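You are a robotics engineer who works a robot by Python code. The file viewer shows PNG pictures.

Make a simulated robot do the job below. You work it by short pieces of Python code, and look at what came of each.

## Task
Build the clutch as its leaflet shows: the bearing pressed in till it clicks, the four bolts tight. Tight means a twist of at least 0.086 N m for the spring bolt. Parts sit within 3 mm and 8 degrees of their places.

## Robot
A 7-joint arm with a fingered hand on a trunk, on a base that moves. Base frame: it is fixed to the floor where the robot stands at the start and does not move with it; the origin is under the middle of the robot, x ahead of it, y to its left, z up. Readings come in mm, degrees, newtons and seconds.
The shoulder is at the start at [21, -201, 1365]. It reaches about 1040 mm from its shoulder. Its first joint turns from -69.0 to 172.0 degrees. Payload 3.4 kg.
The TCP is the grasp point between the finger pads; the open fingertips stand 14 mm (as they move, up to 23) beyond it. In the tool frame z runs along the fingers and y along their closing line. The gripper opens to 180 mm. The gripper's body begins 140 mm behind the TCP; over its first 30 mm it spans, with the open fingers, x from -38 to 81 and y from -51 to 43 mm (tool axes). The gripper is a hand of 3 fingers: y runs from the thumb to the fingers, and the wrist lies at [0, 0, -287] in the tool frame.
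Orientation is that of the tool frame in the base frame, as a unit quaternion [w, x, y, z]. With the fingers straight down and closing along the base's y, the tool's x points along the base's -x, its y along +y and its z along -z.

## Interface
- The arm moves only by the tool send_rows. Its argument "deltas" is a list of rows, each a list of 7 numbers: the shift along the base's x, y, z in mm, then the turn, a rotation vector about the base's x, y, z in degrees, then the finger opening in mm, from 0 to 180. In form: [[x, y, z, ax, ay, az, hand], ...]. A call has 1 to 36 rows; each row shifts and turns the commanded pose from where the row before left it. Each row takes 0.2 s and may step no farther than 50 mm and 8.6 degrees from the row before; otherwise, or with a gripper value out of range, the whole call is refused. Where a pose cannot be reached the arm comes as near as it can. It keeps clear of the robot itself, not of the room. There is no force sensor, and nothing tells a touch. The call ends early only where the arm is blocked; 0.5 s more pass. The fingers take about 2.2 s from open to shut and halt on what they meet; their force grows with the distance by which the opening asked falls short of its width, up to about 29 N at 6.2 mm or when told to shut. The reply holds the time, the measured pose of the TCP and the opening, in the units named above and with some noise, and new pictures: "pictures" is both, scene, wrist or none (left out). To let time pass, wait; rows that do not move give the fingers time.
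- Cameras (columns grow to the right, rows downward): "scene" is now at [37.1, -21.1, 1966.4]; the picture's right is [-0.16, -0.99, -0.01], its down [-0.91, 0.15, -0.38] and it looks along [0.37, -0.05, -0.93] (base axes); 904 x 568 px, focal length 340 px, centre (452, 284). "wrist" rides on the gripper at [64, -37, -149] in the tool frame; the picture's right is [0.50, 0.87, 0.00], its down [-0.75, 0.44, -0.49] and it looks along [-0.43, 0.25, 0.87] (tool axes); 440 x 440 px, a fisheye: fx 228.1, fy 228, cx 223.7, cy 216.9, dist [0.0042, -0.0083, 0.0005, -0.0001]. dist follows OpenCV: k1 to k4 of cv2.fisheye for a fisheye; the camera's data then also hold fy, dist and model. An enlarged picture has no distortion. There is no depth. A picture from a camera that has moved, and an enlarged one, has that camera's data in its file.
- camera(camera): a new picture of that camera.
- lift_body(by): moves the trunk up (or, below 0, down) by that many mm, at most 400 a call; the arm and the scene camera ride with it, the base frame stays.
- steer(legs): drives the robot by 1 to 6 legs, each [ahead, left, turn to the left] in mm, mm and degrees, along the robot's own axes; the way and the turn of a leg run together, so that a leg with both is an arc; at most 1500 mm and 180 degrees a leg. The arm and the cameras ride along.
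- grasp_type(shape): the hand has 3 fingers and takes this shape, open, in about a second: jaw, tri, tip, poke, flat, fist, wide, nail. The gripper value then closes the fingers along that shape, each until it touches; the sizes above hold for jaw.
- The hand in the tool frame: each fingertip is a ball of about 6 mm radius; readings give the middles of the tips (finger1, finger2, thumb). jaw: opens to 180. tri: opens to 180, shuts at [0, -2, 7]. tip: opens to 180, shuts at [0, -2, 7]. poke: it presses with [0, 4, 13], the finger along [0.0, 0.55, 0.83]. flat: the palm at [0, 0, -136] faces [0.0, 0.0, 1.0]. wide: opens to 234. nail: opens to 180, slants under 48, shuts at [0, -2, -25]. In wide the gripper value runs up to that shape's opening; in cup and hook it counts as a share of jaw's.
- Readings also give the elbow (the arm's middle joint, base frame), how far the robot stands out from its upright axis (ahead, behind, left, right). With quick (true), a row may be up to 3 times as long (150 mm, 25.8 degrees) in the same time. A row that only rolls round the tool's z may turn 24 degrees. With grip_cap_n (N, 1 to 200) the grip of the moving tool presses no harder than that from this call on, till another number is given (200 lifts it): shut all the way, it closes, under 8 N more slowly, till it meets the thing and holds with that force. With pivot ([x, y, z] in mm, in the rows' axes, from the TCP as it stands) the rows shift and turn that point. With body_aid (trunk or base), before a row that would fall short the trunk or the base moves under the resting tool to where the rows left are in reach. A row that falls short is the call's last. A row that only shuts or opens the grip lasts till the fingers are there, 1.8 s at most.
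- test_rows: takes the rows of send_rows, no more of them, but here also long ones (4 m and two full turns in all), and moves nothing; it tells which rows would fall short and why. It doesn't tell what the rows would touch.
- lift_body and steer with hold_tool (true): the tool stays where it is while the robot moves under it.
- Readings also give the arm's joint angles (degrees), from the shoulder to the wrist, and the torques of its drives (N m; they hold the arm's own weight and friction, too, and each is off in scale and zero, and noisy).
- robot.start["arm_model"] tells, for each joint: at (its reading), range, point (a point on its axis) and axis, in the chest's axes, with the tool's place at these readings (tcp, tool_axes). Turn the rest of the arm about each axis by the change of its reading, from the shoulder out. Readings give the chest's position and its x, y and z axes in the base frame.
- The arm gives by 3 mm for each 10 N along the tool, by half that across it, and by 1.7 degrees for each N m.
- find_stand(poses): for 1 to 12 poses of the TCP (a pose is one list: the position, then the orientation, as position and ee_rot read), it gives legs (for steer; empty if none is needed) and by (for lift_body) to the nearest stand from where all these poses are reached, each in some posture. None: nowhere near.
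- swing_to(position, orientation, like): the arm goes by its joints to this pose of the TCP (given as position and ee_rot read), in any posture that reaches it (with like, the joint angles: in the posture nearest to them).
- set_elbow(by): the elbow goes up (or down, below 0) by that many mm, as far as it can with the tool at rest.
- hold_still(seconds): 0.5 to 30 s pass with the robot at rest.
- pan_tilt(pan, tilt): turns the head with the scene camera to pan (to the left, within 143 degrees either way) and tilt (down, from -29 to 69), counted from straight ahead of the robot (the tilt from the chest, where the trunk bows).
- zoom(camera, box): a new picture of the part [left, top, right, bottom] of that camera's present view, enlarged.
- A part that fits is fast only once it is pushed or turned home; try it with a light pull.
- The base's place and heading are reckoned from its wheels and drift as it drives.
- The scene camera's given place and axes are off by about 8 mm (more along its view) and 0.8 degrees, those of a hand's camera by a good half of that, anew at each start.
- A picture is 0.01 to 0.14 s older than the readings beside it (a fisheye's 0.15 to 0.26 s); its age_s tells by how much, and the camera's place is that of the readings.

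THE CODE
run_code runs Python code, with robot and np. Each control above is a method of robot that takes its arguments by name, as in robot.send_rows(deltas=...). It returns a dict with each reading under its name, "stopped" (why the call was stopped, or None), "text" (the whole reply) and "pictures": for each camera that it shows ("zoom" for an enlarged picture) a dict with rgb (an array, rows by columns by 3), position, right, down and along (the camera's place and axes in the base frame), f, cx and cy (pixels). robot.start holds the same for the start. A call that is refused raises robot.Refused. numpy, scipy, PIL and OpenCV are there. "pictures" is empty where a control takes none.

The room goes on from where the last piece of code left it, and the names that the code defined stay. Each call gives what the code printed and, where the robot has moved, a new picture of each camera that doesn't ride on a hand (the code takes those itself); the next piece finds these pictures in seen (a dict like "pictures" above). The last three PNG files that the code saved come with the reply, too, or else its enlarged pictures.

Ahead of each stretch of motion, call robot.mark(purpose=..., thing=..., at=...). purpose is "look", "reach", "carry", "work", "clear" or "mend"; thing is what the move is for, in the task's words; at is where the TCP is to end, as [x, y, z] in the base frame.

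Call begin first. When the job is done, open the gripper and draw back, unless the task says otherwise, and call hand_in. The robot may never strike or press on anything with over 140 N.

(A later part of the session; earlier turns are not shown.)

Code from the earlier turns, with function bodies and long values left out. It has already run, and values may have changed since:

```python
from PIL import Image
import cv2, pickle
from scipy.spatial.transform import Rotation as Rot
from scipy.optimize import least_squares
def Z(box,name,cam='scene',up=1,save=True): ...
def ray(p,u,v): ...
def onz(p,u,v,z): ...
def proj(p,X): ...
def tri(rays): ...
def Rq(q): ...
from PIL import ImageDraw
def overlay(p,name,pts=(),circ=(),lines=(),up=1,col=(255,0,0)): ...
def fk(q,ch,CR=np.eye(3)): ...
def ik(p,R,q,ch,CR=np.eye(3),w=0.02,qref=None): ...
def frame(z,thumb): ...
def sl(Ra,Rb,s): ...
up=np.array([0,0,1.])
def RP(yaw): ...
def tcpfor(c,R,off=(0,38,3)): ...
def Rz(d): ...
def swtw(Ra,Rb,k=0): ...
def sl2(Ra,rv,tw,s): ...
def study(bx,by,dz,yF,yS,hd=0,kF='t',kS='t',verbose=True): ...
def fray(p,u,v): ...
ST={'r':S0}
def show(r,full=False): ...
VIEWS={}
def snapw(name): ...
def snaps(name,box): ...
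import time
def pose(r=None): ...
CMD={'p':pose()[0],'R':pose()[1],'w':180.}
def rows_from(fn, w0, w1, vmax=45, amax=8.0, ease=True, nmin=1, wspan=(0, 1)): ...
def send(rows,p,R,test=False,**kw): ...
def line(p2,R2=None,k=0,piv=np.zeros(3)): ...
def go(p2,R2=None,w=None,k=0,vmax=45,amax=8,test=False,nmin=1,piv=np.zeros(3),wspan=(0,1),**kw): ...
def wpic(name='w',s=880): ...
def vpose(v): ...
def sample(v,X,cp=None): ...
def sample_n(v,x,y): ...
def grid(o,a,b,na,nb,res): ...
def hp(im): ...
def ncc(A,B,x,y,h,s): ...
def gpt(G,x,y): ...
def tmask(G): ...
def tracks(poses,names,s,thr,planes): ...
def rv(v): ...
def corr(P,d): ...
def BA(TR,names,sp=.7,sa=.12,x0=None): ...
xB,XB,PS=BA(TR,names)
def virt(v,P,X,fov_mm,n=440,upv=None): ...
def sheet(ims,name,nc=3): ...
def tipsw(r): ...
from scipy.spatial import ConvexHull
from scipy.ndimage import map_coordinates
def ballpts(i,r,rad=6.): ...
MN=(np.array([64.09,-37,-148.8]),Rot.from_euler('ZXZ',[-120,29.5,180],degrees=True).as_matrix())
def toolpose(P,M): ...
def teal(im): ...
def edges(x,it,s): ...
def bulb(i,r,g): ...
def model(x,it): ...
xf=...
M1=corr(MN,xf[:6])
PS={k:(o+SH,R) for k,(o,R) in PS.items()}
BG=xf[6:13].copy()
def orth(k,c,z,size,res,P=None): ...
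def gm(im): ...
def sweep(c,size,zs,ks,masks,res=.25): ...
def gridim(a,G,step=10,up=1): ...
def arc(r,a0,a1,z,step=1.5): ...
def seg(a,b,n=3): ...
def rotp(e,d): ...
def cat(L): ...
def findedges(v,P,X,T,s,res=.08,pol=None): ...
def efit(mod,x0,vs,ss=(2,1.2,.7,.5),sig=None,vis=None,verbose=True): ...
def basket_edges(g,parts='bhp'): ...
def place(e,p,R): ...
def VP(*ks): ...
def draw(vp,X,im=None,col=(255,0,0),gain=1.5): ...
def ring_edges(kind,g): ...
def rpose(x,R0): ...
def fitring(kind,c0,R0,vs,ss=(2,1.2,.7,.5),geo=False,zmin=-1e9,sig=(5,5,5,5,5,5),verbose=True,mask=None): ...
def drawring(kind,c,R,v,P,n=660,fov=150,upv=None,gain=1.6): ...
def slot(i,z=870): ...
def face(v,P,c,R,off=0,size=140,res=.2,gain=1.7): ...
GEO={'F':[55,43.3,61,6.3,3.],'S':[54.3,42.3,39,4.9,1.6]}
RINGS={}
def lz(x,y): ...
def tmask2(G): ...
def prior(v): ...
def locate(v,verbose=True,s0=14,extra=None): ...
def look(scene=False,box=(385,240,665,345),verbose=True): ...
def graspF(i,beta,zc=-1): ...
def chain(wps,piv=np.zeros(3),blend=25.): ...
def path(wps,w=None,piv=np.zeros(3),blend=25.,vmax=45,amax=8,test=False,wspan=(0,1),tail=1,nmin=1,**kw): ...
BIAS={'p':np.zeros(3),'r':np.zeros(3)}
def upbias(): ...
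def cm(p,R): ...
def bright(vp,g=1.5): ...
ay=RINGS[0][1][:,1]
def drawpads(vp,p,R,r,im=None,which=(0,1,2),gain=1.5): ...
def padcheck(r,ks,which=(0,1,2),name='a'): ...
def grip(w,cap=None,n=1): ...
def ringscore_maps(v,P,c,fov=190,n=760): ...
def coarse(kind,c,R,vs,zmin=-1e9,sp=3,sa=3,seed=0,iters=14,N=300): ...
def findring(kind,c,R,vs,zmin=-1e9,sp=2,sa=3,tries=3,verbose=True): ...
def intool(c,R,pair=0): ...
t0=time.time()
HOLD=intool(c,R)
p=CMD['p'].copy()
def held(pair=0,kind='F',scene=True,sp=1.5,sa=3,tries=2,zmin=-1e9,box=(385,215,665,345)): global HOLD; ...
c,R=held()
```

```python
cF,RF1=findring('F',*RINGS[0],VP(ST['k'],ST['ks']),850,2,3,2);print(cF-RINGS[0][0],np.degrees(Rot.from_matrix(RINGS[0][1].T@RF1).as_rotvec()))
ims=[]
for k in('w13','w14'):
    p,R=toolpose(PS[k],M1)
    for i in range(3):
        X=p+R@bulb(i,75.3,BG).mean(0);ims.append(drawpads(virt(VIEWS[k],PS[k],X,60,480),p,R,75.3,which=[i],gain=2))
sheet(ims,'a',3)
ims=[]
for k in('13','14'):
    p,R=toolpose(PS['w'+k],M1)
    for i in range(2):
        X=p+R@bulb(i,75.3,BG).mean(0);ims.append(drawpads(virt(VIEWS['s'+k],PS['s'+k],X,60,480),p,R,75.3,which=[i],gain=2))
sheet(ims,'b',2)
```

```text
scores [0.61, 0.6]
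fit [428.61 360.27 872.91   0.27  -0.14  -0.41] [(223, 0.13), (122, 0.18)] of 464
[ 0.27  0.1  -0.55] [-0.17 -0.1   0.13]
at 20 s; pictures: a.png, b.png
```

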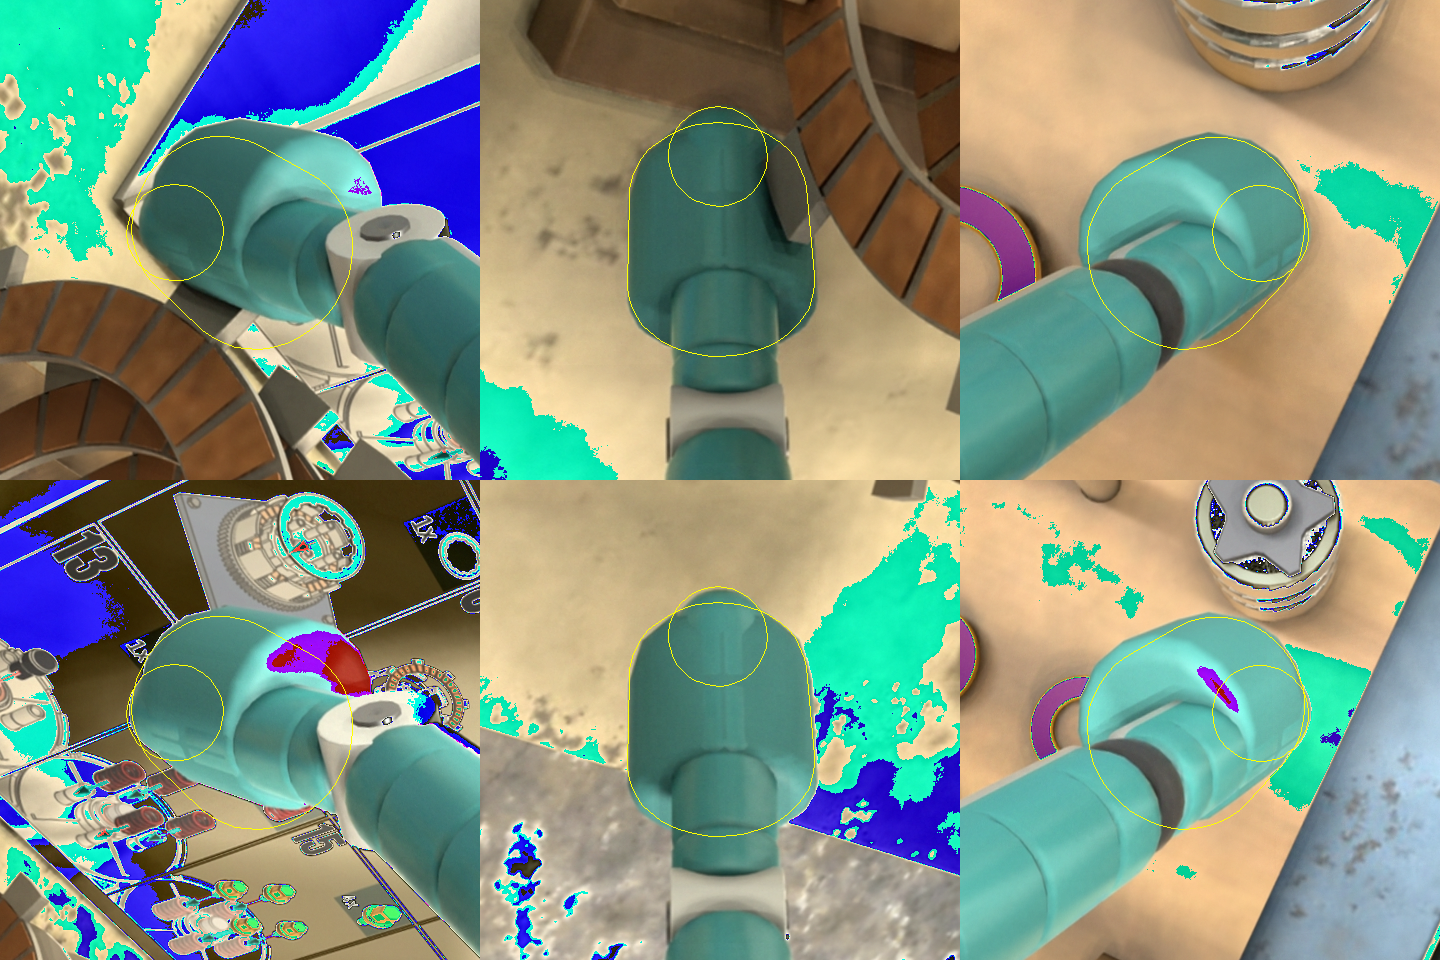

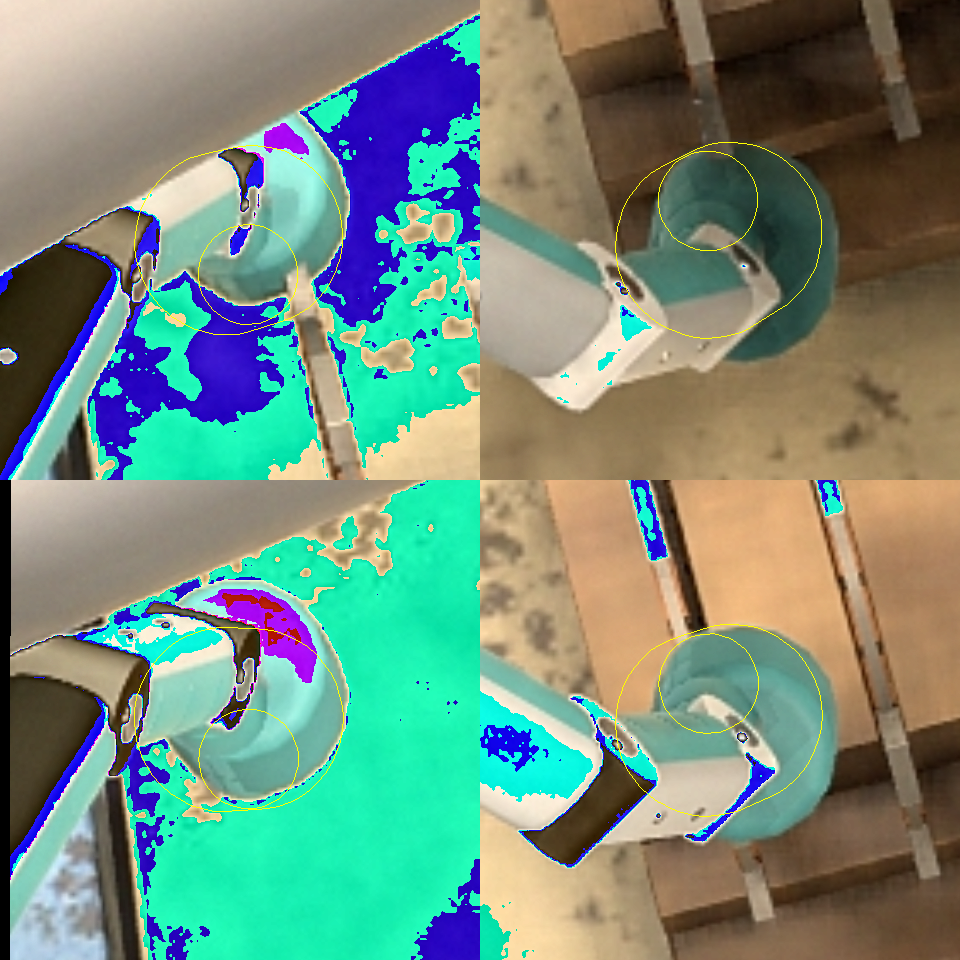

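```python
def bright(vp,g=1.5): return Image.fromarray(np.clip(vp['rgb'].astype(float)*g,0,255).astype(np.uint8))
c13,R13=findring('F',RINGS[0][0]+[3.5,-1.4,.35],RINGS[0][1]@rv([1,.9,1.7]),VP('w13','s13'),850,.5,.5,1)
ims=[]
for k in('w13','s13'):
  for s in(1,-1):
    X=c13+R13[:,0]*62*s;vp=virt(VIEWS[k],PS[k],X,36,600);im=bright(vp,2.2);d=ImageDraw.Draw(im)
    for z in(-1.5,1.5):
        L=np.array([[54,-6.2,z],[61.6,-6.2,z],[61.9,0,z],[61.6,6.2,z],[54,6.2,z]])*[s,1,1]@R13.T+c13;d.line([tuple(q) for q in proj(vp,L)],fill=(255,0,0))
    ims.append(im)
sheet(ims,'a',2)
# pad tilt against opening, from the wrist views
def fitpad(k,i,r0,ks=None):
    p,R=toolpose(PS[k],M1);its=[]
    for kk in [k]+([ks] if ks else []):
        vp=virt(VIEWS[kk],PS[kk],p+R@bulb(i,r0,BG).mean(0),55,330);its.append((vp,teal(vp['rgb'])))
    def Qs(x,vp):
        g=BG.copy();g[5]=x[1];return proj(vp,p+(np.vstack([bulb(i,x[0],g),ballpts(i,x[0],6.3)])+[0,0,x[2]])@R.T)
    x=np.array([r0,-4.,0])
    for s in(28,14,8):
        E=[]
        for vp,T in its:
            Q=Qs(x,vp);e=[]
            for a in np.linspace(0,2*np.pi,61)[:-1]:
                n=np.array([np.cos(a),np.sin(a)]);j=(Q@n).argmax();d=np.arange(-s,s+1.);L=Q[j]+d[:,None]*n
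                pr=map_coordinates(T,[L[:,1],L[:,0]],order=1);gr=-np.gradient(pr);m=gr.argmax()
                if 3<m<len(d)-5 and pr[m+4]<.08 and pr[m-3]>.25 and gr[m]>.05: e.append((n,L[m]))
            E.append((np.array([a for a,b in e]).reshape(-1,2),np.array([b for a,b in e]).reshape(-1,2)))
        x=least_squares(lambda x:np.r_[np.concatenate([((Qs(x,vp)@N.T).max(0)-(N*L).sum(1))/6 for (vp,T),(N,L) in zip(its,E)]),x[2]*.5],x,loss='cauchy',f_scale=.3).x
    return x
for k,r0 in(('w2',96),('w3',91),('w4',89),('w5',86.3),('w12',83),('w13',76),('w14',75.3)): print(k,fitpad(k,0,r0),fitpad(k,2,r0))
```

```text
scores [0.73]
fit [431.91 358.75 873.81  -0.11   0.01  -0.04] [(209, 0.19), (152, 0.12)] of 464
w2 [96.38  3.22  0.16] [96.34 10.27  0.07]
w3 [92.3  -2.56  0.15] [91.54  5.54 -0.1 ]
w4 [89.75 -5.03  0.55] [89.46  4.62 -0.02]
w5 [86.26 -5.24 -0.47] [86.19  0.88  0.03]
w12 [82.86 -9.16 -0.07] [83.61 -0.04  0.13]
w13 [ 77.69 -18.42   1.44] [75.39 -5.32  0.48]
w14 [ 75.89 -17.53   0.21] [75.32 -5.66  0.46]
at 20 s; pictures: a.png
```

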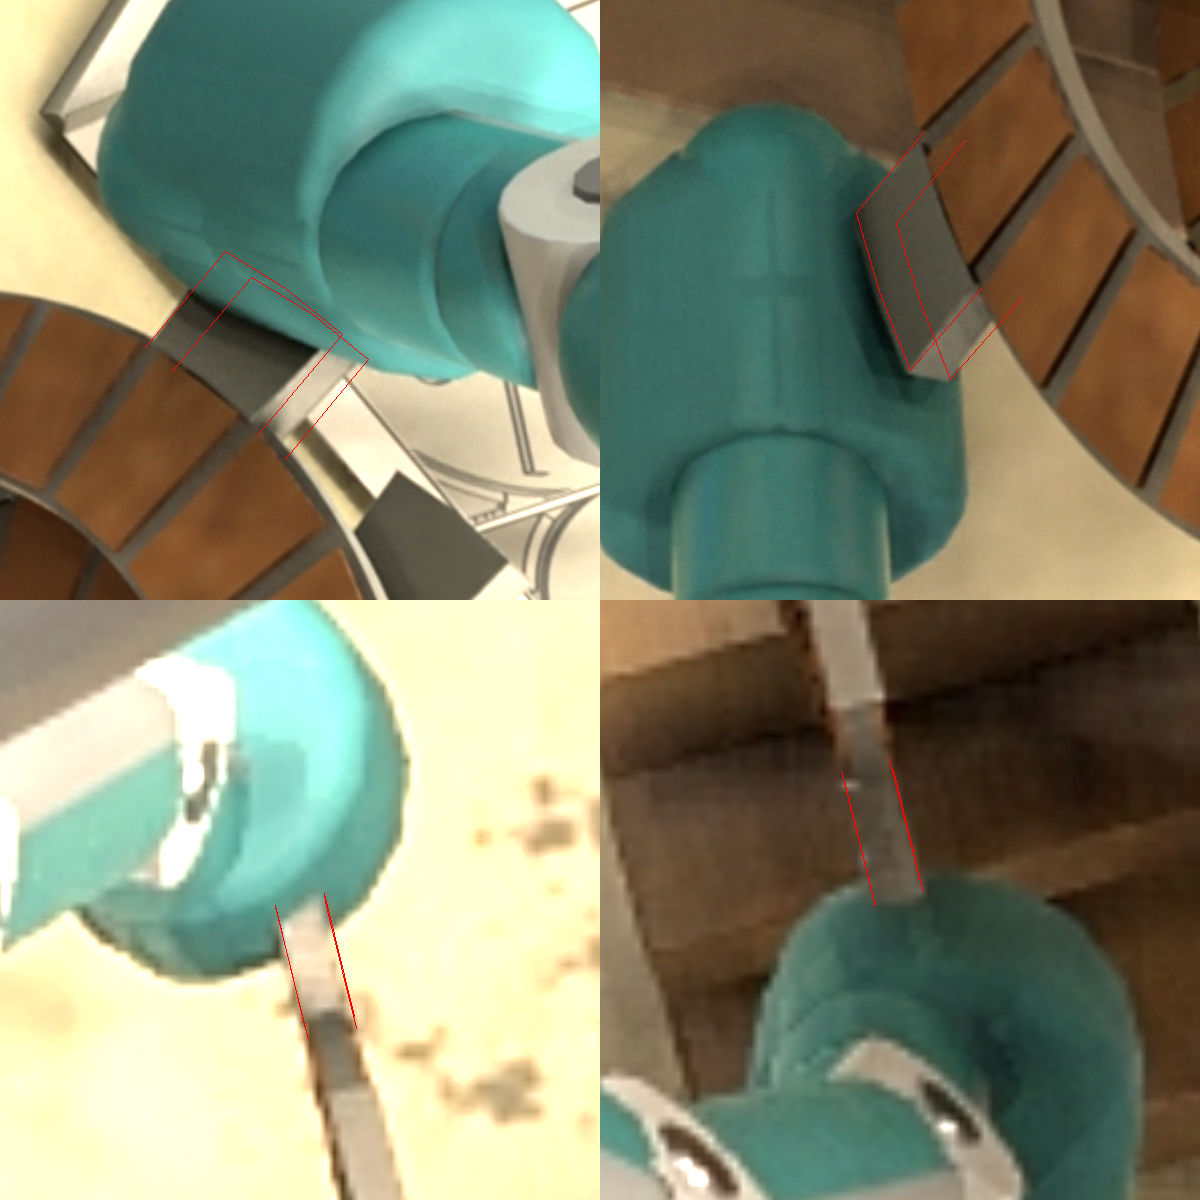

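```python
RW={'0':96,'1':96,'2':96,'5':86.2,'11':86.2,'12':83.1,'14':75.3}
def tilt(i,r,x): return (x[11]+x[12]*(r-86)) if i<2 else (x[14]+x[15]*(r-86))
def padpts(i,r,x):
    g=np.r_[x[6:11],tilt(i,r,x),x[13]];return np.vstack([bulb(i,r,g),ballpts(i,r,x[16])])
xh=np.r_[xf[:6],11.4,5.2,-21,1.6,3.4,-6,1.,3.3,1,.7,6.3]
items=[]
for n,r in RW.items():
    for k in('w'+n,'s'+n):
        p,R=toolpose(PS['w'+n],M1)
        for i in range(3):
            vp=virt(VIEWS[k],PS[k],p+R@padpts(i,r,xh)[:480].mean(0),55,330)
            if (vp['rgb'].sum(-1)==0).mean()<.1: items.append((k,i,r,vp,teal(vp['rgb'])))
def model(x,it):
    k,i,r,vp,_=it;p,R=toolpose(PS['w'+k[1:]],corr(MN,x[:6]));Q=proj(vp,p+padpts(i,r,x)@R.T);return Q[:480],Q[480:]
for s in (20,14,10,8):
    E=[edges(xh,it,s) for it in items]
    def res(x):
        o=[]
        for it,e in zip(items,E):
            if not e: continue
            Q=np.vstack(model(x,it));N=np.array([a for a,b in e]);L=np.array([b for a,b in e]);o.append(((Q@N.T).max(0)-(N*L).sum(1))/6)
        o=np.concatenate(o);o=np.sign(o)*np.sqrt(.09*np.log1p((o/.3)**2))
        return np.r_[o,(x[:3]-xB[:3])*.05,(x[3:6]-xB[3:6])*4,(x[10]-3)*.5,(x[13]-3)*.5,(x[16]-6.3)*2]
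    so=least_squares(res,xh);xh=so.x;print(xh,len(so.fun),np.median(abs(so.fun)))
M2=corr(MN,xh[:6]);print(M1[0],M2[0])
ims=[]
for it in items:
    if it[0] in('w2','w14','s2','s12','s14','s5'):
        im=Image.fromarray(it[3]['rgb']);d=ImageDraw.Draw(im)
        for Q in model(xh,it): h=ConvexHull(Q).vertices;d.line([tuple(Q[j]) for j in list(h)+[h[0]]],fill=(255,0,0))
        ims.append(im)
sheet(ims,'a',5)
def sdist(P,X):
    H=ConvexHull(P).equations;return (X@H[:,:3].T+H[:,3]).max(1)
p,R=toolpose(PS['w13'],M2);print('ring in tool',R.T@(c13-p))
for i,s,r in((0,1,77.3),(1,-1,75.7)):
    T=np.array([[s*np.sqrt(61.9**2-y*y),y,z] for y in np.linspace(-6.2,6.2,7) for z in(-1.5,0,1.5)]);Tt=(T@R13.T+c13-p)@R
    P=padpts(i,r,xh);d=np.minimum(sdist(P[:480],Tt),sdist(P[480:],Tt));print(i,d.min(),T[d.argmin()],Tt[d.argmin()],'ball only',sdist(P[480:],Tt).min())
```

```text
[ -4.72   0.28  10.17  -0.07  -0.03   0.27  11.51   5.58 -20.62   2.5    4.59  -3.47   0.94   2.85   4.47   0.74   6.21] 1344 0.1849069714226093
[ -4.71   0.3   10.26  -0.05  -0.04   0.27  11.5    5.63 -20.83   2.72   4.66  -3.19   0.96   3.16   4.88   0.72   6.25] 1299 0.16506158398574255
[ -4.58   0.22  10.35  -0.06  -0.07   0.26  11.51   5.59 -20.31   2.72   4.59  -3.21   0.95   2.71   4.63   0.73   6.31] 1203 0.1577919329568329
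[ -4.56   0.26  10.36  -0.05  -0.08   0.26  11.51   5.63 -20.31   2.65   4.47  -2.88   0.91   2.81   4.9    0.72   6.31] 1138 0.15521933840528893
[  57.18  -38.48 -140.29] [  57.2   -38.28 -139.91]
ring in tool [ 2.52 44.38 -1.39]
0 -3.2699230938609105 [61.76  4.13  1.5 ] [64.16 43.14  4.33] ball only -1.201117756532291
1 0.5052884312568153 [-61.59   6.2    0.  ] [-59.2   41.87   2.64] ball only 2.047774721931461
at 20 s; pictures: a.png
```

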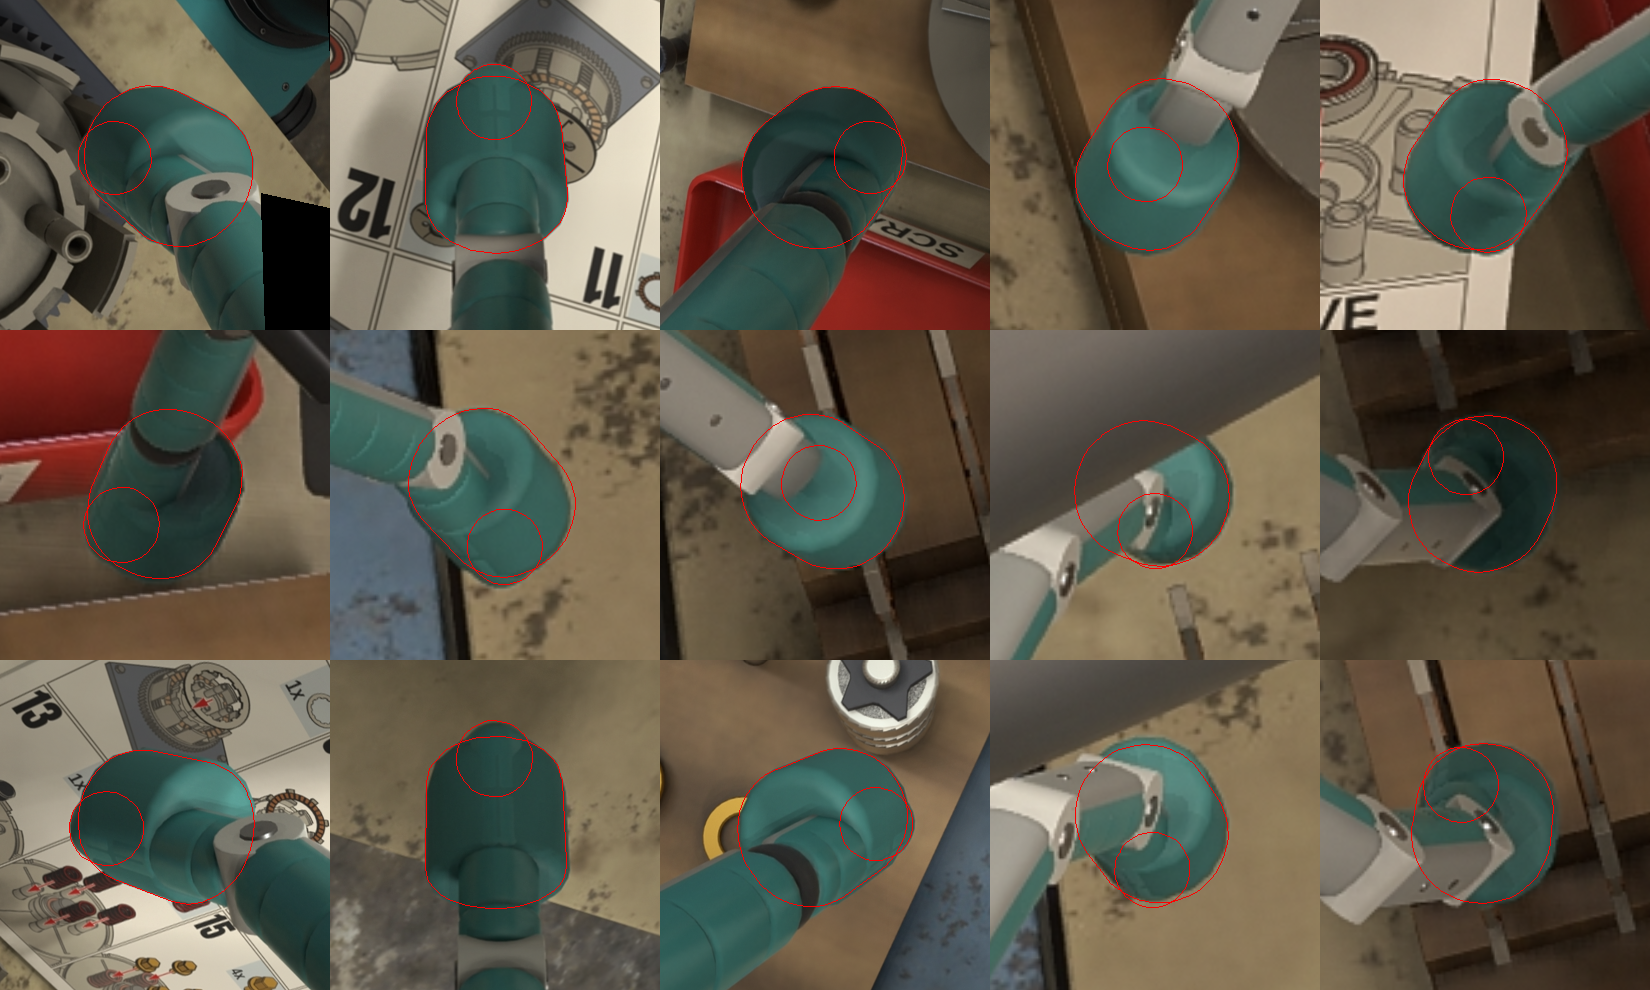

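```python
M1=M2
def drawpads(vp,p,R,r,im=None,which=(0,1,2),gain=1.5):
    im=im or bright(vp,gain);d=ImageDraw.Draw(im);r=np.broadcast_to(r,3)
    for i in which:
        Q=proj(vp,p+padpts(i,r[i],xh)@R.T)
        for Q in(Q[:480],Q[480:]): h=ConvexHull(Q).vertices;d.line([tuple(Q[j]) for j in list(h)+[h[0]]],fill=(255,255,0))
    return im
ims=[]
for n,(c,Rr),r in(('12',RINGS[0],[83.1,83.1,83.1]),('13',(c13,R13),[77.3,75.7,75])):
  p,R=toolpose(PS['w'+n],M1);k='s'+n
  for i,s in((0,1),(1,-1)):
    X=c+Rr[:,0]*66*s;vp=virt(VIEWS[k],PS[k],X,50,600,up);im=drawpads(vp,p,R,r,which=[i],gain=1.6);d=ImageDraw.Draw(im)
    for z in(-1.5,1.5):
        L=np.array([[54,-6.2,z],[61.6,-6.2,z],[61.9,0,z],[61.6,6.2,z],[54,6.2,z]])*[s,1,1]@Rr.T+c;d.line([tuple(q) for q in proj(vp,L)],fill=(255,0,0))
    ims.append(im)
    T=np.array([[s*np.sqrt(61.9**2-y*y),y,z] for y in np.linspace(-6.2,6.2,7) for z in(-1.5,0,1.5)]);Tt=(T@Rr.T+c-p)@R
    P=padpts(i,r[i],xh);print(n,i,sdist(P[:480],Tt).min(),sdist(P[480:],Tt).min())
sheet(ims,'a',2)
```

```text
12 0 3.917972313170324 4.321332154813923
12 1 3.996772413260473 4.31052439929632
13 0 -3.2699230938609105 -1.201117756532291
13 1 0.5052884312568153 2.047774721931461
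at 20 s; pictures: a.png
```

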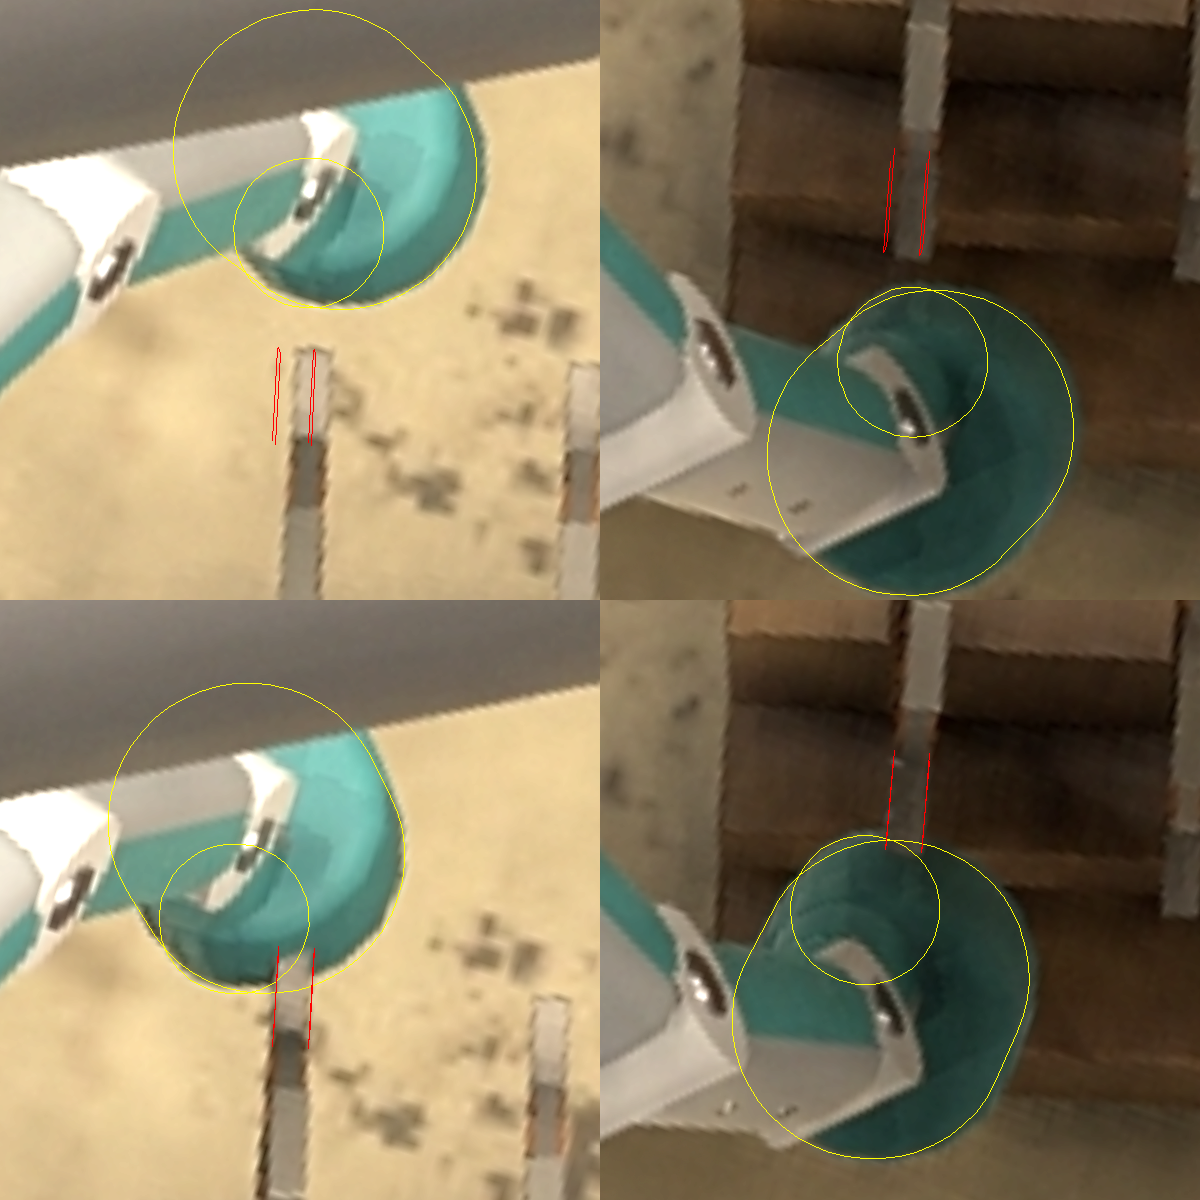

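```python
def zoomring(kind,c,R,k,ang,fov=36,n=500,rad=55):
    X=c+R@Rz(ang)@[rad,0,0];v,P=VP(k)[0];E=ring_edges(kind,GEO[kind]);Y=E[0]@R.T+c;d=P[0]-Y;d/=np.linalg.norm(d,axis=1)[:,None]
    m=((d@R[:,2])*E[3]>0)|(((E[2]@R.T)*d).sum(1)>0)
    return draw(virt(v,P,X,fov,n,up),Y[m],gain=1.8)
c,R=RINGS[0]
sheet([zoomring('F',c,R,k,a) for k,a in(('s2',-90),('s14',-90),('s12',-90),('w12',-90),('w12',-45),('w4',-90),('w5',-90),('w14',-90),('w11',-135))],'a',3)
```

```text
at 20 s; pictures: a.png
```

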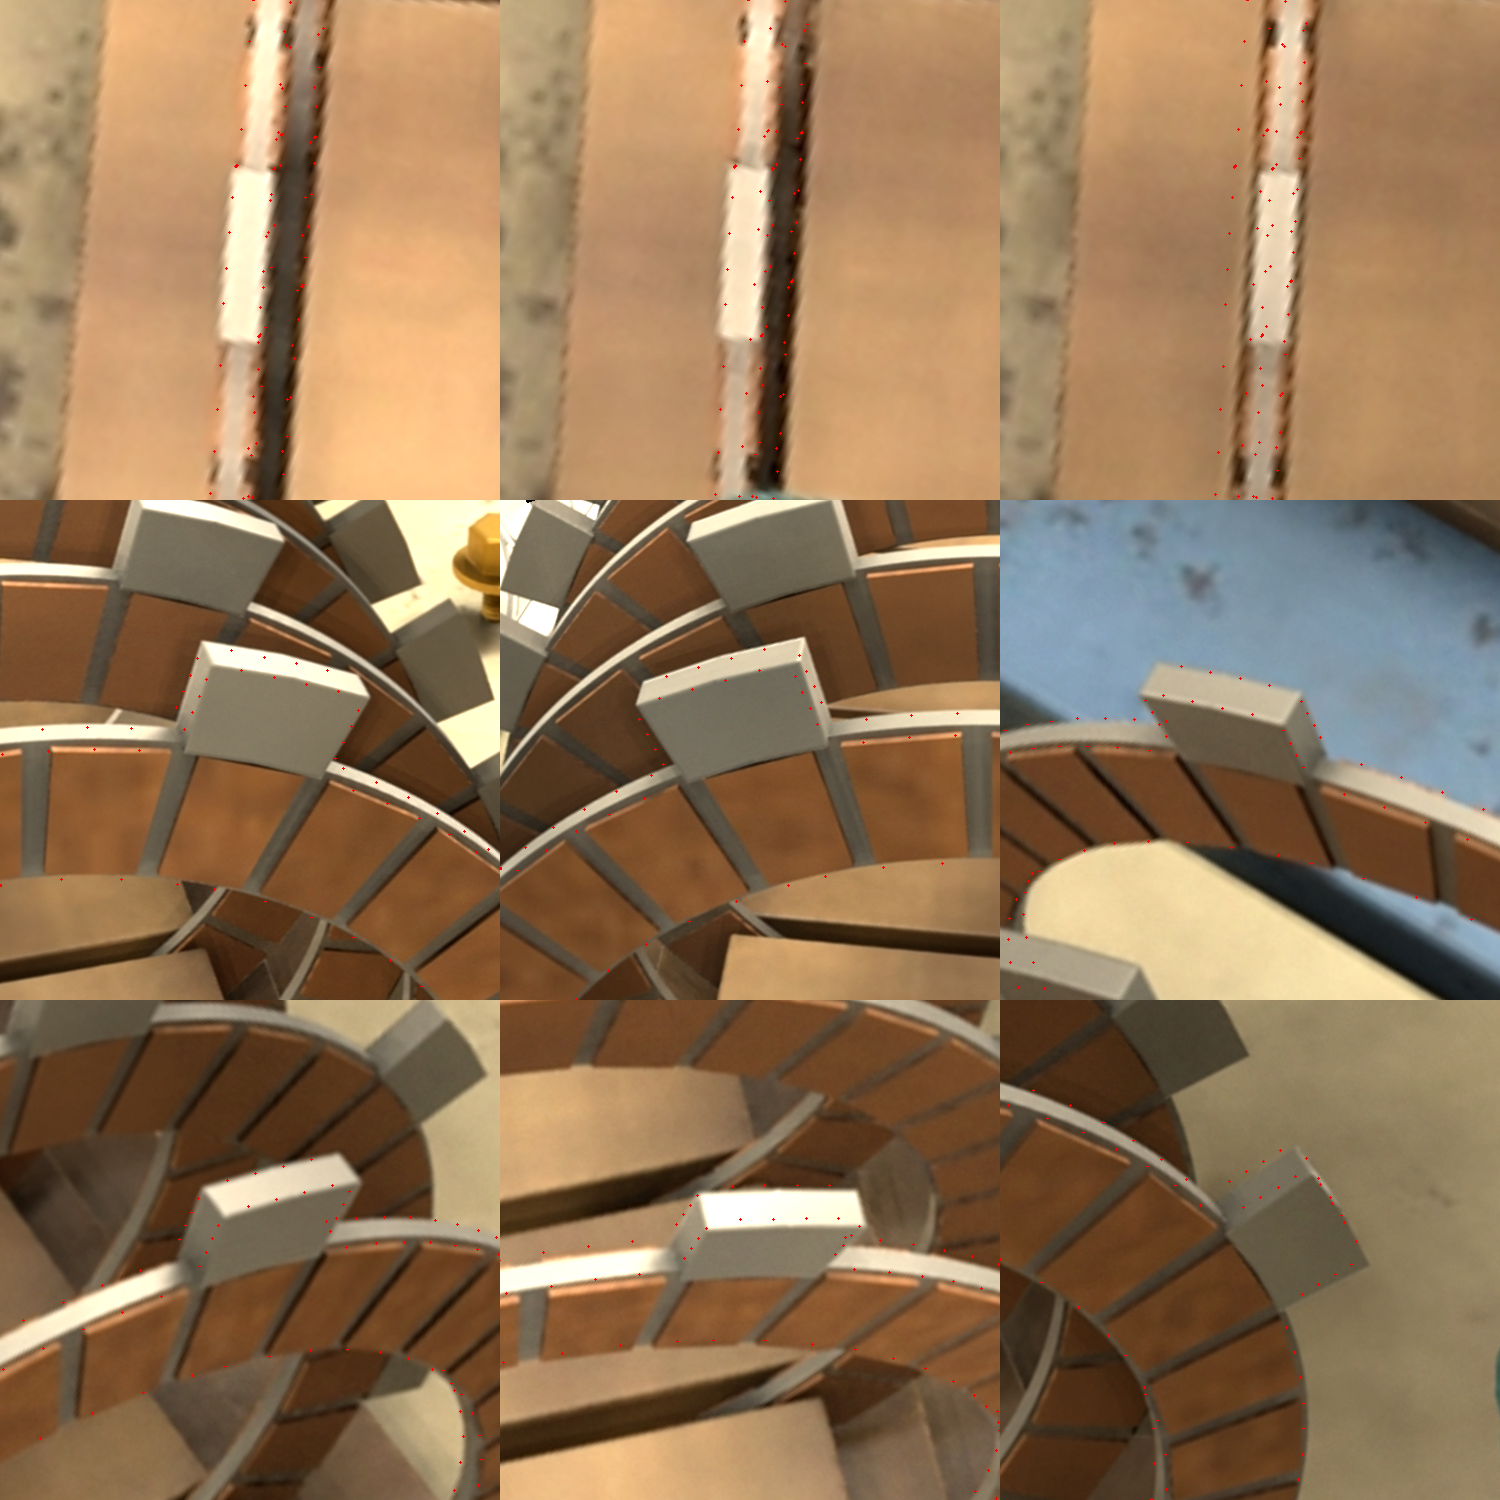

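```python
for n in('5','11','12','14'):
    c,R=findring('F',*RINGS[0],VP('w'+n,'s'+n),850,1,1,1,verbose=False)
    print(n,RINGS[0][1].T@(c-RINGS[0][0]),np.degrees(Rot.from_matrix(RINGS[0][1].T@R).as_rotvec()))
    c2_,R2_=fitring('F',*RINGS[1],VP('w'+n,'s'+n),ss=(1,.6,.4),zmin=865,verbose=False)
    print('   next plate',RINGS[1][1].T@(c2_-RINGS[1][0]),np.degrees(Rot.from_matrix(RINGS[1][1].T@R2_).as_rotvec()))
    p,Rt=toolpose(PS['w'+n],M1);r=RW[n]
    Y=(ring_edges('F',GEO['F'])[0]@R.T+c-p)@Rt
    print('   gaps',[round(float(sdist(padpts(i,r,xh),Y).min()),1) for i in range(3)])
```

```text
5 [-0.28  0.3  -0.33] [-0.22 -0.05  0.  ]
   next plate [-0.02 -0.08 -0.16] [-0.27 -0.07  0.07]
   gaps [95.0, 95.7, 132.2]
11 [-0.38  0.55 -0.19] [-0.04 -0.01 -0.12]
   next plate [-0.26  0.05 -0.  ] [-0.13 -0.02  0.08]
   gaps [10.5, 15.7, 125.9]
12 [-0.56  0.63 -0.94] [ 0.86  0.25 -0.24]
   next plate [-0.2  -0.02 -0.32] [-0.47 -0.01 -0.15]
   gaps [4.3, 3.3, 113.9]
14 [0.06 0.61 0.07] [-0.16 -0.09  0.13]
   next plate [-0.22  0.   -0.17] [-0.3  -0.05  0.32]
   gaps [90.7, 49.8, 109.1]
at 20 s; pictures: none, as the robot has not moved
```

```python
def graspF(i,beta,yc=40,zc=5):
    c,Rr=RINGS[i];b=np.radians(beta);n=Rr[:,2]
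    G=frame(Rr[:,1]*np.cos(b)-n*np.sin(b),n);return c-G@[0,yc,zc],G
gp,gR=graspF(0,12)
BIAS['p']=np.array([-6.3,4.6,1.5]);BIAS['r']=np.array([0,.25,.5])
robot.mark(purpose='mend',thing='friction plate',at=list(gp))
grip(160)
path([cm(gp-ay*70,gR),cm(gp,gR)],vmax=25)
def state(i,kind='F',r=None,pair=0,zmin=850):
    global HOLD
    look(True)
    c,R=findring(kind,*RINGS[i],VP(ST['k'],ST['ks']),zmin,1.5,1.5,2,verbose=False)
    print('moved',RINGS[i][1].T@(c-RINGS[i][0]),np.degrees(Rot.from_matrix(RINGS[i][1].T@R).as_rotvec()))
    HOLD=intool(c,R,pair);rr=np.hypot(*np.array(ST['r']['fingertips'])[:,:2].T)
    Y=(ring_edges(kind,GEO[kind])[0]@R.T+c-ST['p'])@ST['R']
    print('r',rr,'gaps',[round(float(sdist(padpts(j,rr[j],xh)[:480],Y).min()),1) for j in range(3)],'ball',[round(float(sdist(padpts(j,rr[j],xh)[480:],Y).min()),1) for j in range(3)])
    sheet([drawring(kind,c,R,*VP(ST['k'])[0],fov=180),drawring(kind,c,R,*VP(ST['ks'])[0],fov=180,upv=up)],'a',2)
state(0)
```

```text
t 21.2 pos [424.6, 392.0, 996.7] q [0.086, 0.975, 0.044, 0.198] w 159.9 stopped None
  joints [113.0, 3.9, -97.3, 107.0, -93.8, 92.4, 6.8] tq [19.92, 2.47, 9.58, -1.64, 0.48, 0.07, -0.03] tips [[75.2, 42.1, 6.7], [-75.4, 44.4, 6.8], [0.1, -86.0, 8.6]]
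  err [-2.78  0.2  -0.88] [ 0.09  0.27 -0.05]
t 23.2 pos [428.7, 398.5, 869.5] q [0.086, 0.975, 0.044, 0.198] w 160.7 stopped None
  joints [103.3, -0.5, -108.1, 105.1, -105.1, 85.0, 12.7] tq [20.3, 2.13, 9.35, -0.18, 0.38, 0.02, 0.03] tips [[75.2, 42.1, 6.7], [-75.4, 44.4, 6.8], [0.3, -86.9, 6.3]]
  err [-1.65  2.96  0.52] [0.13 0.33 0.13]
locate wrist [62, 1] med 0.04 d [-3.52  2.97 -2.78  0.07  0.07 -0.35]
w15 tool [424.23 399.65 870.72] minus cmd [-6.11  4.11  1.74] [0.07 0.37 0.49]
locate scene [78, 28] med 0.04 d [ 0.05  0.36  0.03  0.01 -0.02 -0.01]
moved [-0.18  0.54  0.08] [-0.   -0.18 -0.22]
ring in grasp frame [-0.36 39.27  5.53] x axis [ 1.   -0.   -0.01] normal [-0.   -0.98 -0.21] beta 11.9
r [86.18 87.5  86.9 ] gaps [7.3, 7.7, 117.1] ball [7.1, 7.7, 115.9]
at 23 s; pictures: scene, a.png
```

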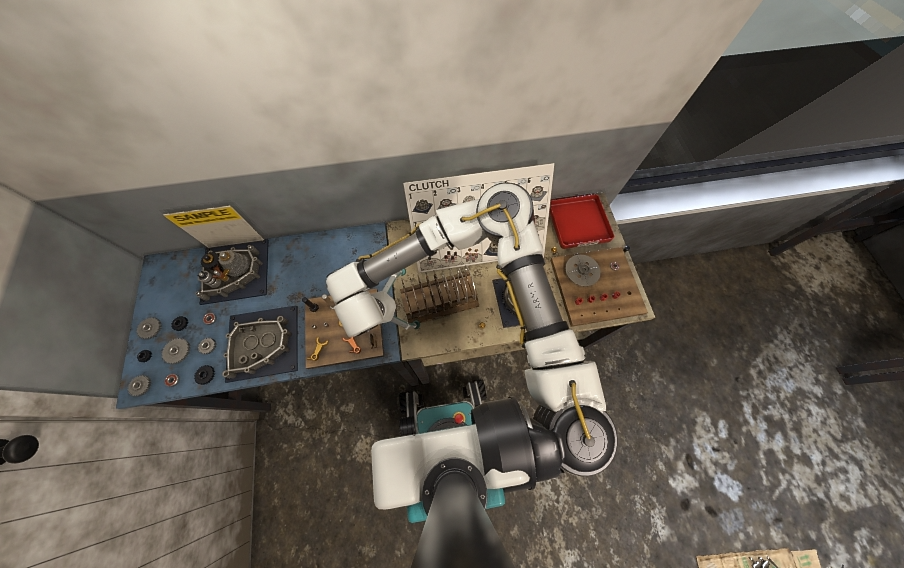

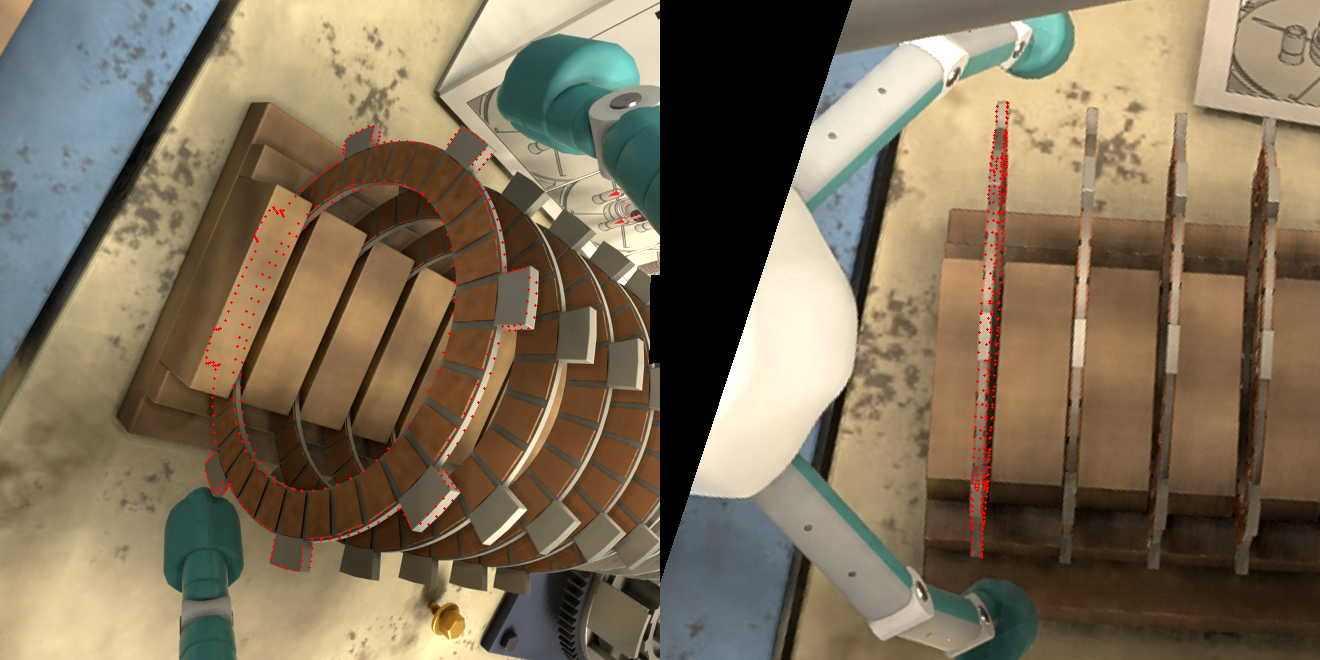

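```python
grip(147,20,1)
state(0)
```

```text
t 24.5 pos [428.6, 398.8, 869.4] q [0.086, 0.975, 0.044, 0.198] w 149.7 stopped None
  joints [103.3, -0.5, -108.1, 105.1, -105.1, 85.0, 12.7] tq [20.33, 1.29, 9.41, -0.25, 0.51, 0.14, -0.01] tips [[70.4, 41.2, 6.2], [-70.5, 40.9, 6.8], [0.6, -79.8, 8.0]]
  err [-1.75  3.26  0.42] [0.13 0.33 0.13]
locate wrist [63, 1] med 0.05 d [-3.77  2.64 -2.03  0.16  0.04 -0.4 ]
w16 tool [424.46 400.06 869.65] minus cmd [-5.89  4.52  0.67] [0.18 0.32 0.56]
locate scene [81, 28] med 0.04 d [ 0.07  0.26  0.08  0.01 -0.02 -0.01]
moved [-0.42  0.55 -0.47] [ 0.36 -0.02 -0.28]
ring in grasp frame [-0.47 40.41  4.57] x axis [ 1.    0.   -0.01] normal [-0.   -0.98 -0.21] beta 12.2
r [81.57 81.5  79.8 ] gaps [3.1, 2.0, 110.0] ball [3.0, 2.0, 110.0]
at 25 s; pictures: scene, a.png
```

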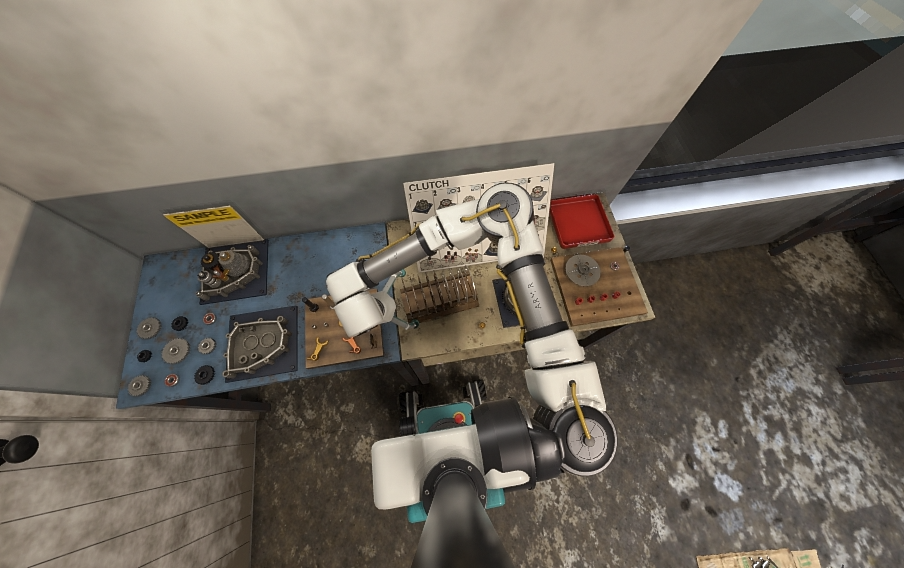

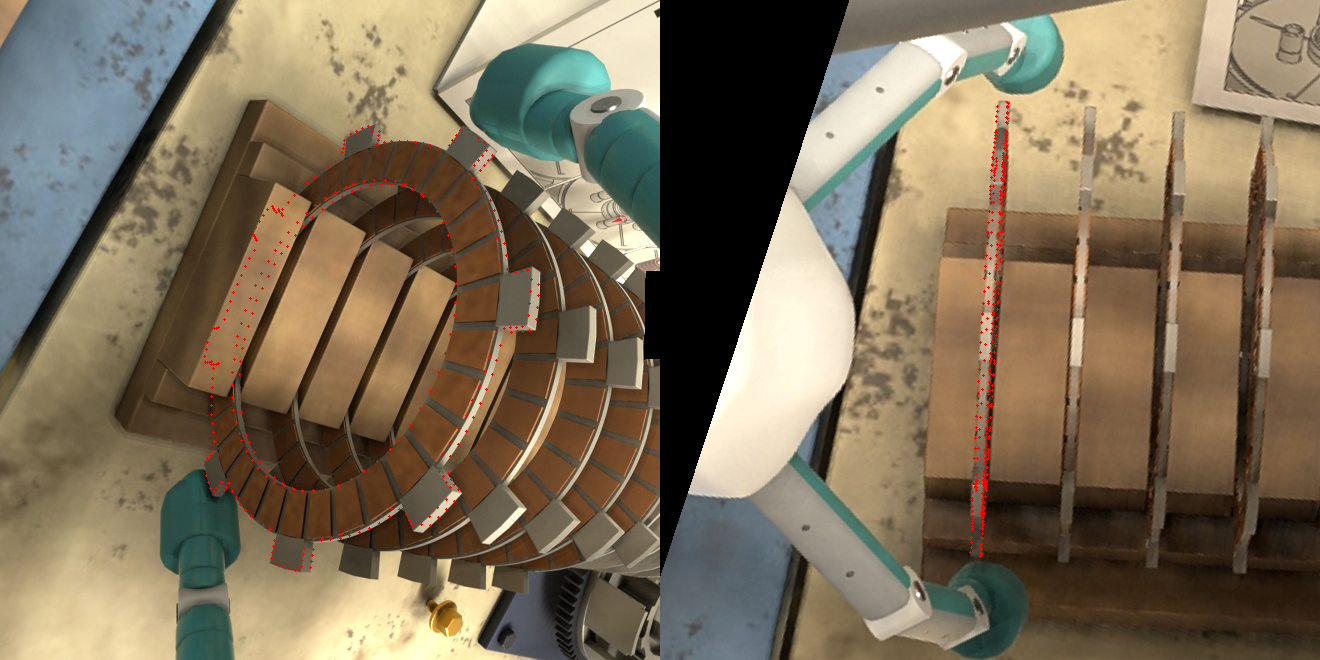

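```python
BG=np.r_[xh[6:11],0,xh[13]]
for k,ks,r0 in(('w15','s15',86),('w16','s16',81),('w13','s13',76.5),('w14','s14',75.3),('w12','s12',83)): print(k,[fitpad(k,i,r0,ks if i<2 else None) for i in range(3)])
c,Rr=ST['p']+ST['R']@HOLD[0],ST['R']@HOLD[1];ims=[]
for k in('w16','s16'):
  for i,s in((0,1),(1,-1)):
    X=c+Rr[:,0]*66*s;vp=virt(VIEWS[k],PS[k],X,44,600,up if k[0]=='s' else None);ims.append(bright(vp,1.9))
sheet(ims,'a',2)
```

```text
w15 [array([86.82, -3.63,  0.03]), array([86.48, -2.5 ,  0.16]), array([86.47,  4.55,  0.02])]
w16 [array([80.4 , -8.36, -0.33]), array([ 80.45, -11.49,   0.13]), array([79.36,  0.19,  0.21])]
w13 [array([ 77.26, -14.19,   0.74]), array([ 75.09, -14.56,  -0.1 ]), array([75.13, -2.49, -0.  ])]
w14 [array([ 75.45, -16.06,  -0.23]), array([ 75.56, -12.74,  -0.32]), array([75.08, -2.73, -0.  ])]
w12 [array([82.5 , -7.19, -0.19]), array([82.34, -8.6 , -0.01]), array([83.13,  2.1 , -0.37])]
at 25 s; pictures: a.png
```

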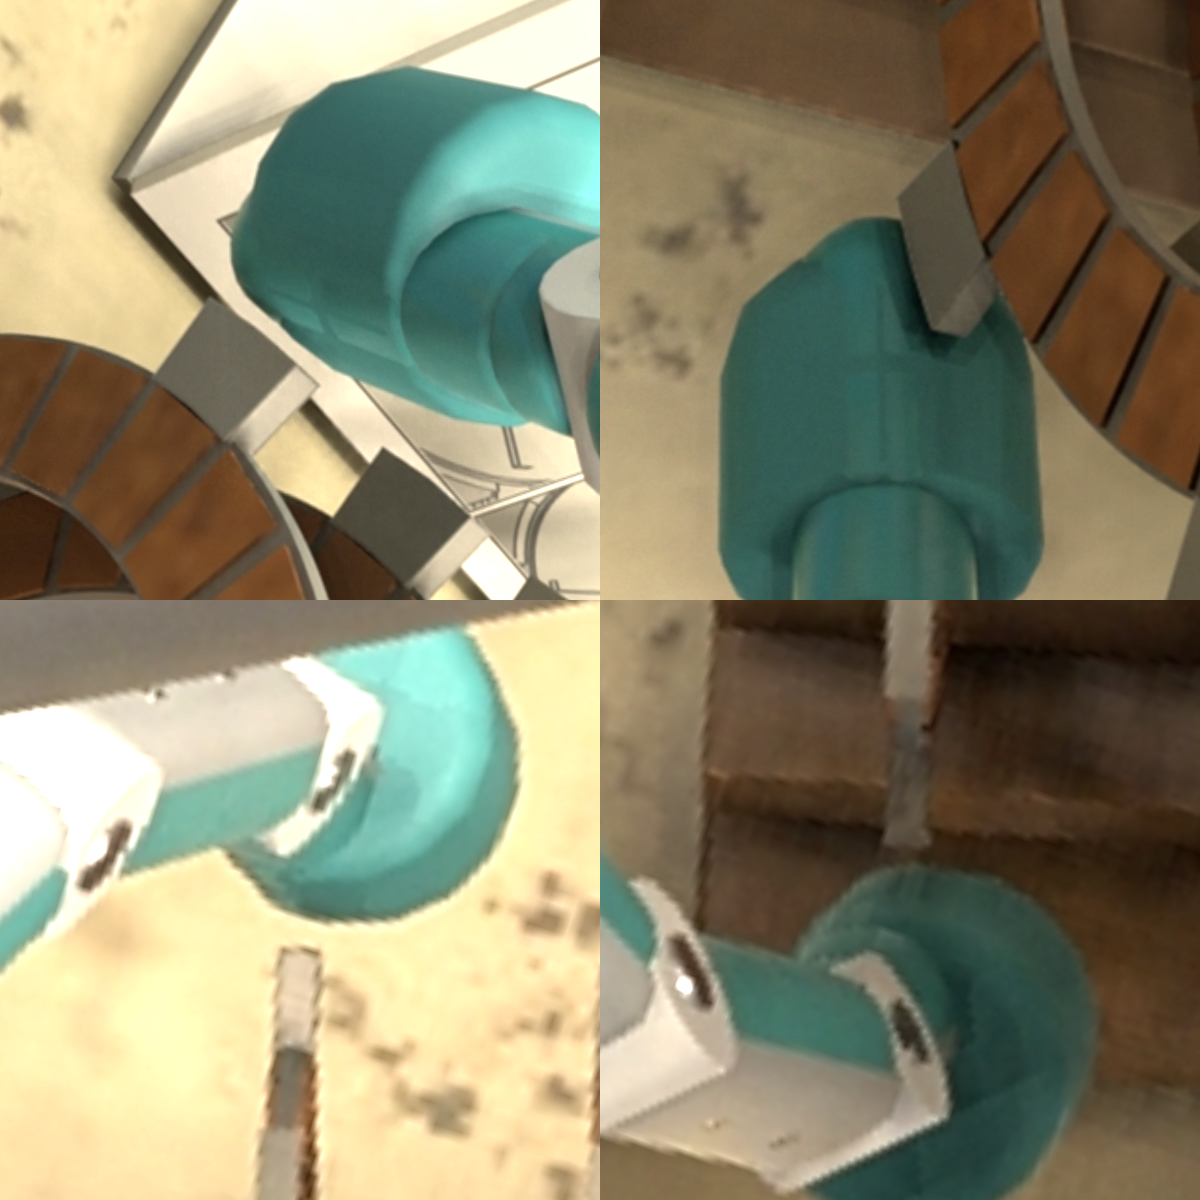

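```python
gp,gR=graspF(0,12,38,3.8)
path([cm(gp,gR)],w=153,tail=0)
grip(134,20,2)
state(0)
```

```text
t 25.3 pos [428.9, 396.1, 868.9] q [0.086, 0.975, 0.044, 0.198] w 151.6 stopped None
  joints [103.3, -0.2, -108.2, 105.3, -105.3, 84.9, 12.6] tq [20.34, 2.04, 9.44, 0.29, 0.38, 0.02, -0.1] tips [[71.6, 40.6, 7.1], [-72.0, 41.0, 8.0], [0.0, -82.9, 7.4]]
  err [-2.04  2.7   0.63] [0.13 0.33 0.13]
t 26.8 pos [428.8, 396.6, 868.8] q [0.085, 0.975, 0.044, 0.198] w 135.1 stopped None
  joints [103.3, -0.3, -108.2, 105.2, -105.3, 84.9, 12.7] tq [20.74, 2.58, 9.46, 0.05, 0.5, 0.35, -0.03] tips [[67.8, 38.8, 7.4], [-66.8, 38.0, 7.1], [0.1, -73.5, 6.9]]
  err [-2.14  3.2   0.53] [0.24 0.34 0.15]
locate wrist [61, 1] med 0.04 d [-3.17  1.13 -1.55  0.14  0.18 -0.32]
w17 tool [425.44 398.18 868.61] minus cmd [-5.5   4.78  0.34] [0.15 0.32 0.55]
locate scene [78, 28] med 0.04 d [ 0.07  0.22  0.06  0.   -0.02 -0.  ]
moved [-0.39  0.07  0.  ] [1.25 0.54 0.34]
ring in grasp frame [-0.7  38.33  2.42] x axis [1.   0.01 0.01] normal [ 0.01 -0.97 -0.23] beta 13.1
r [78.12 76.85 73.5 ] gaps [0.4, -1.8, 101.3] ball [0.2, -2.2, 100.7]
at 27 s; pictures: scene, a.png
```

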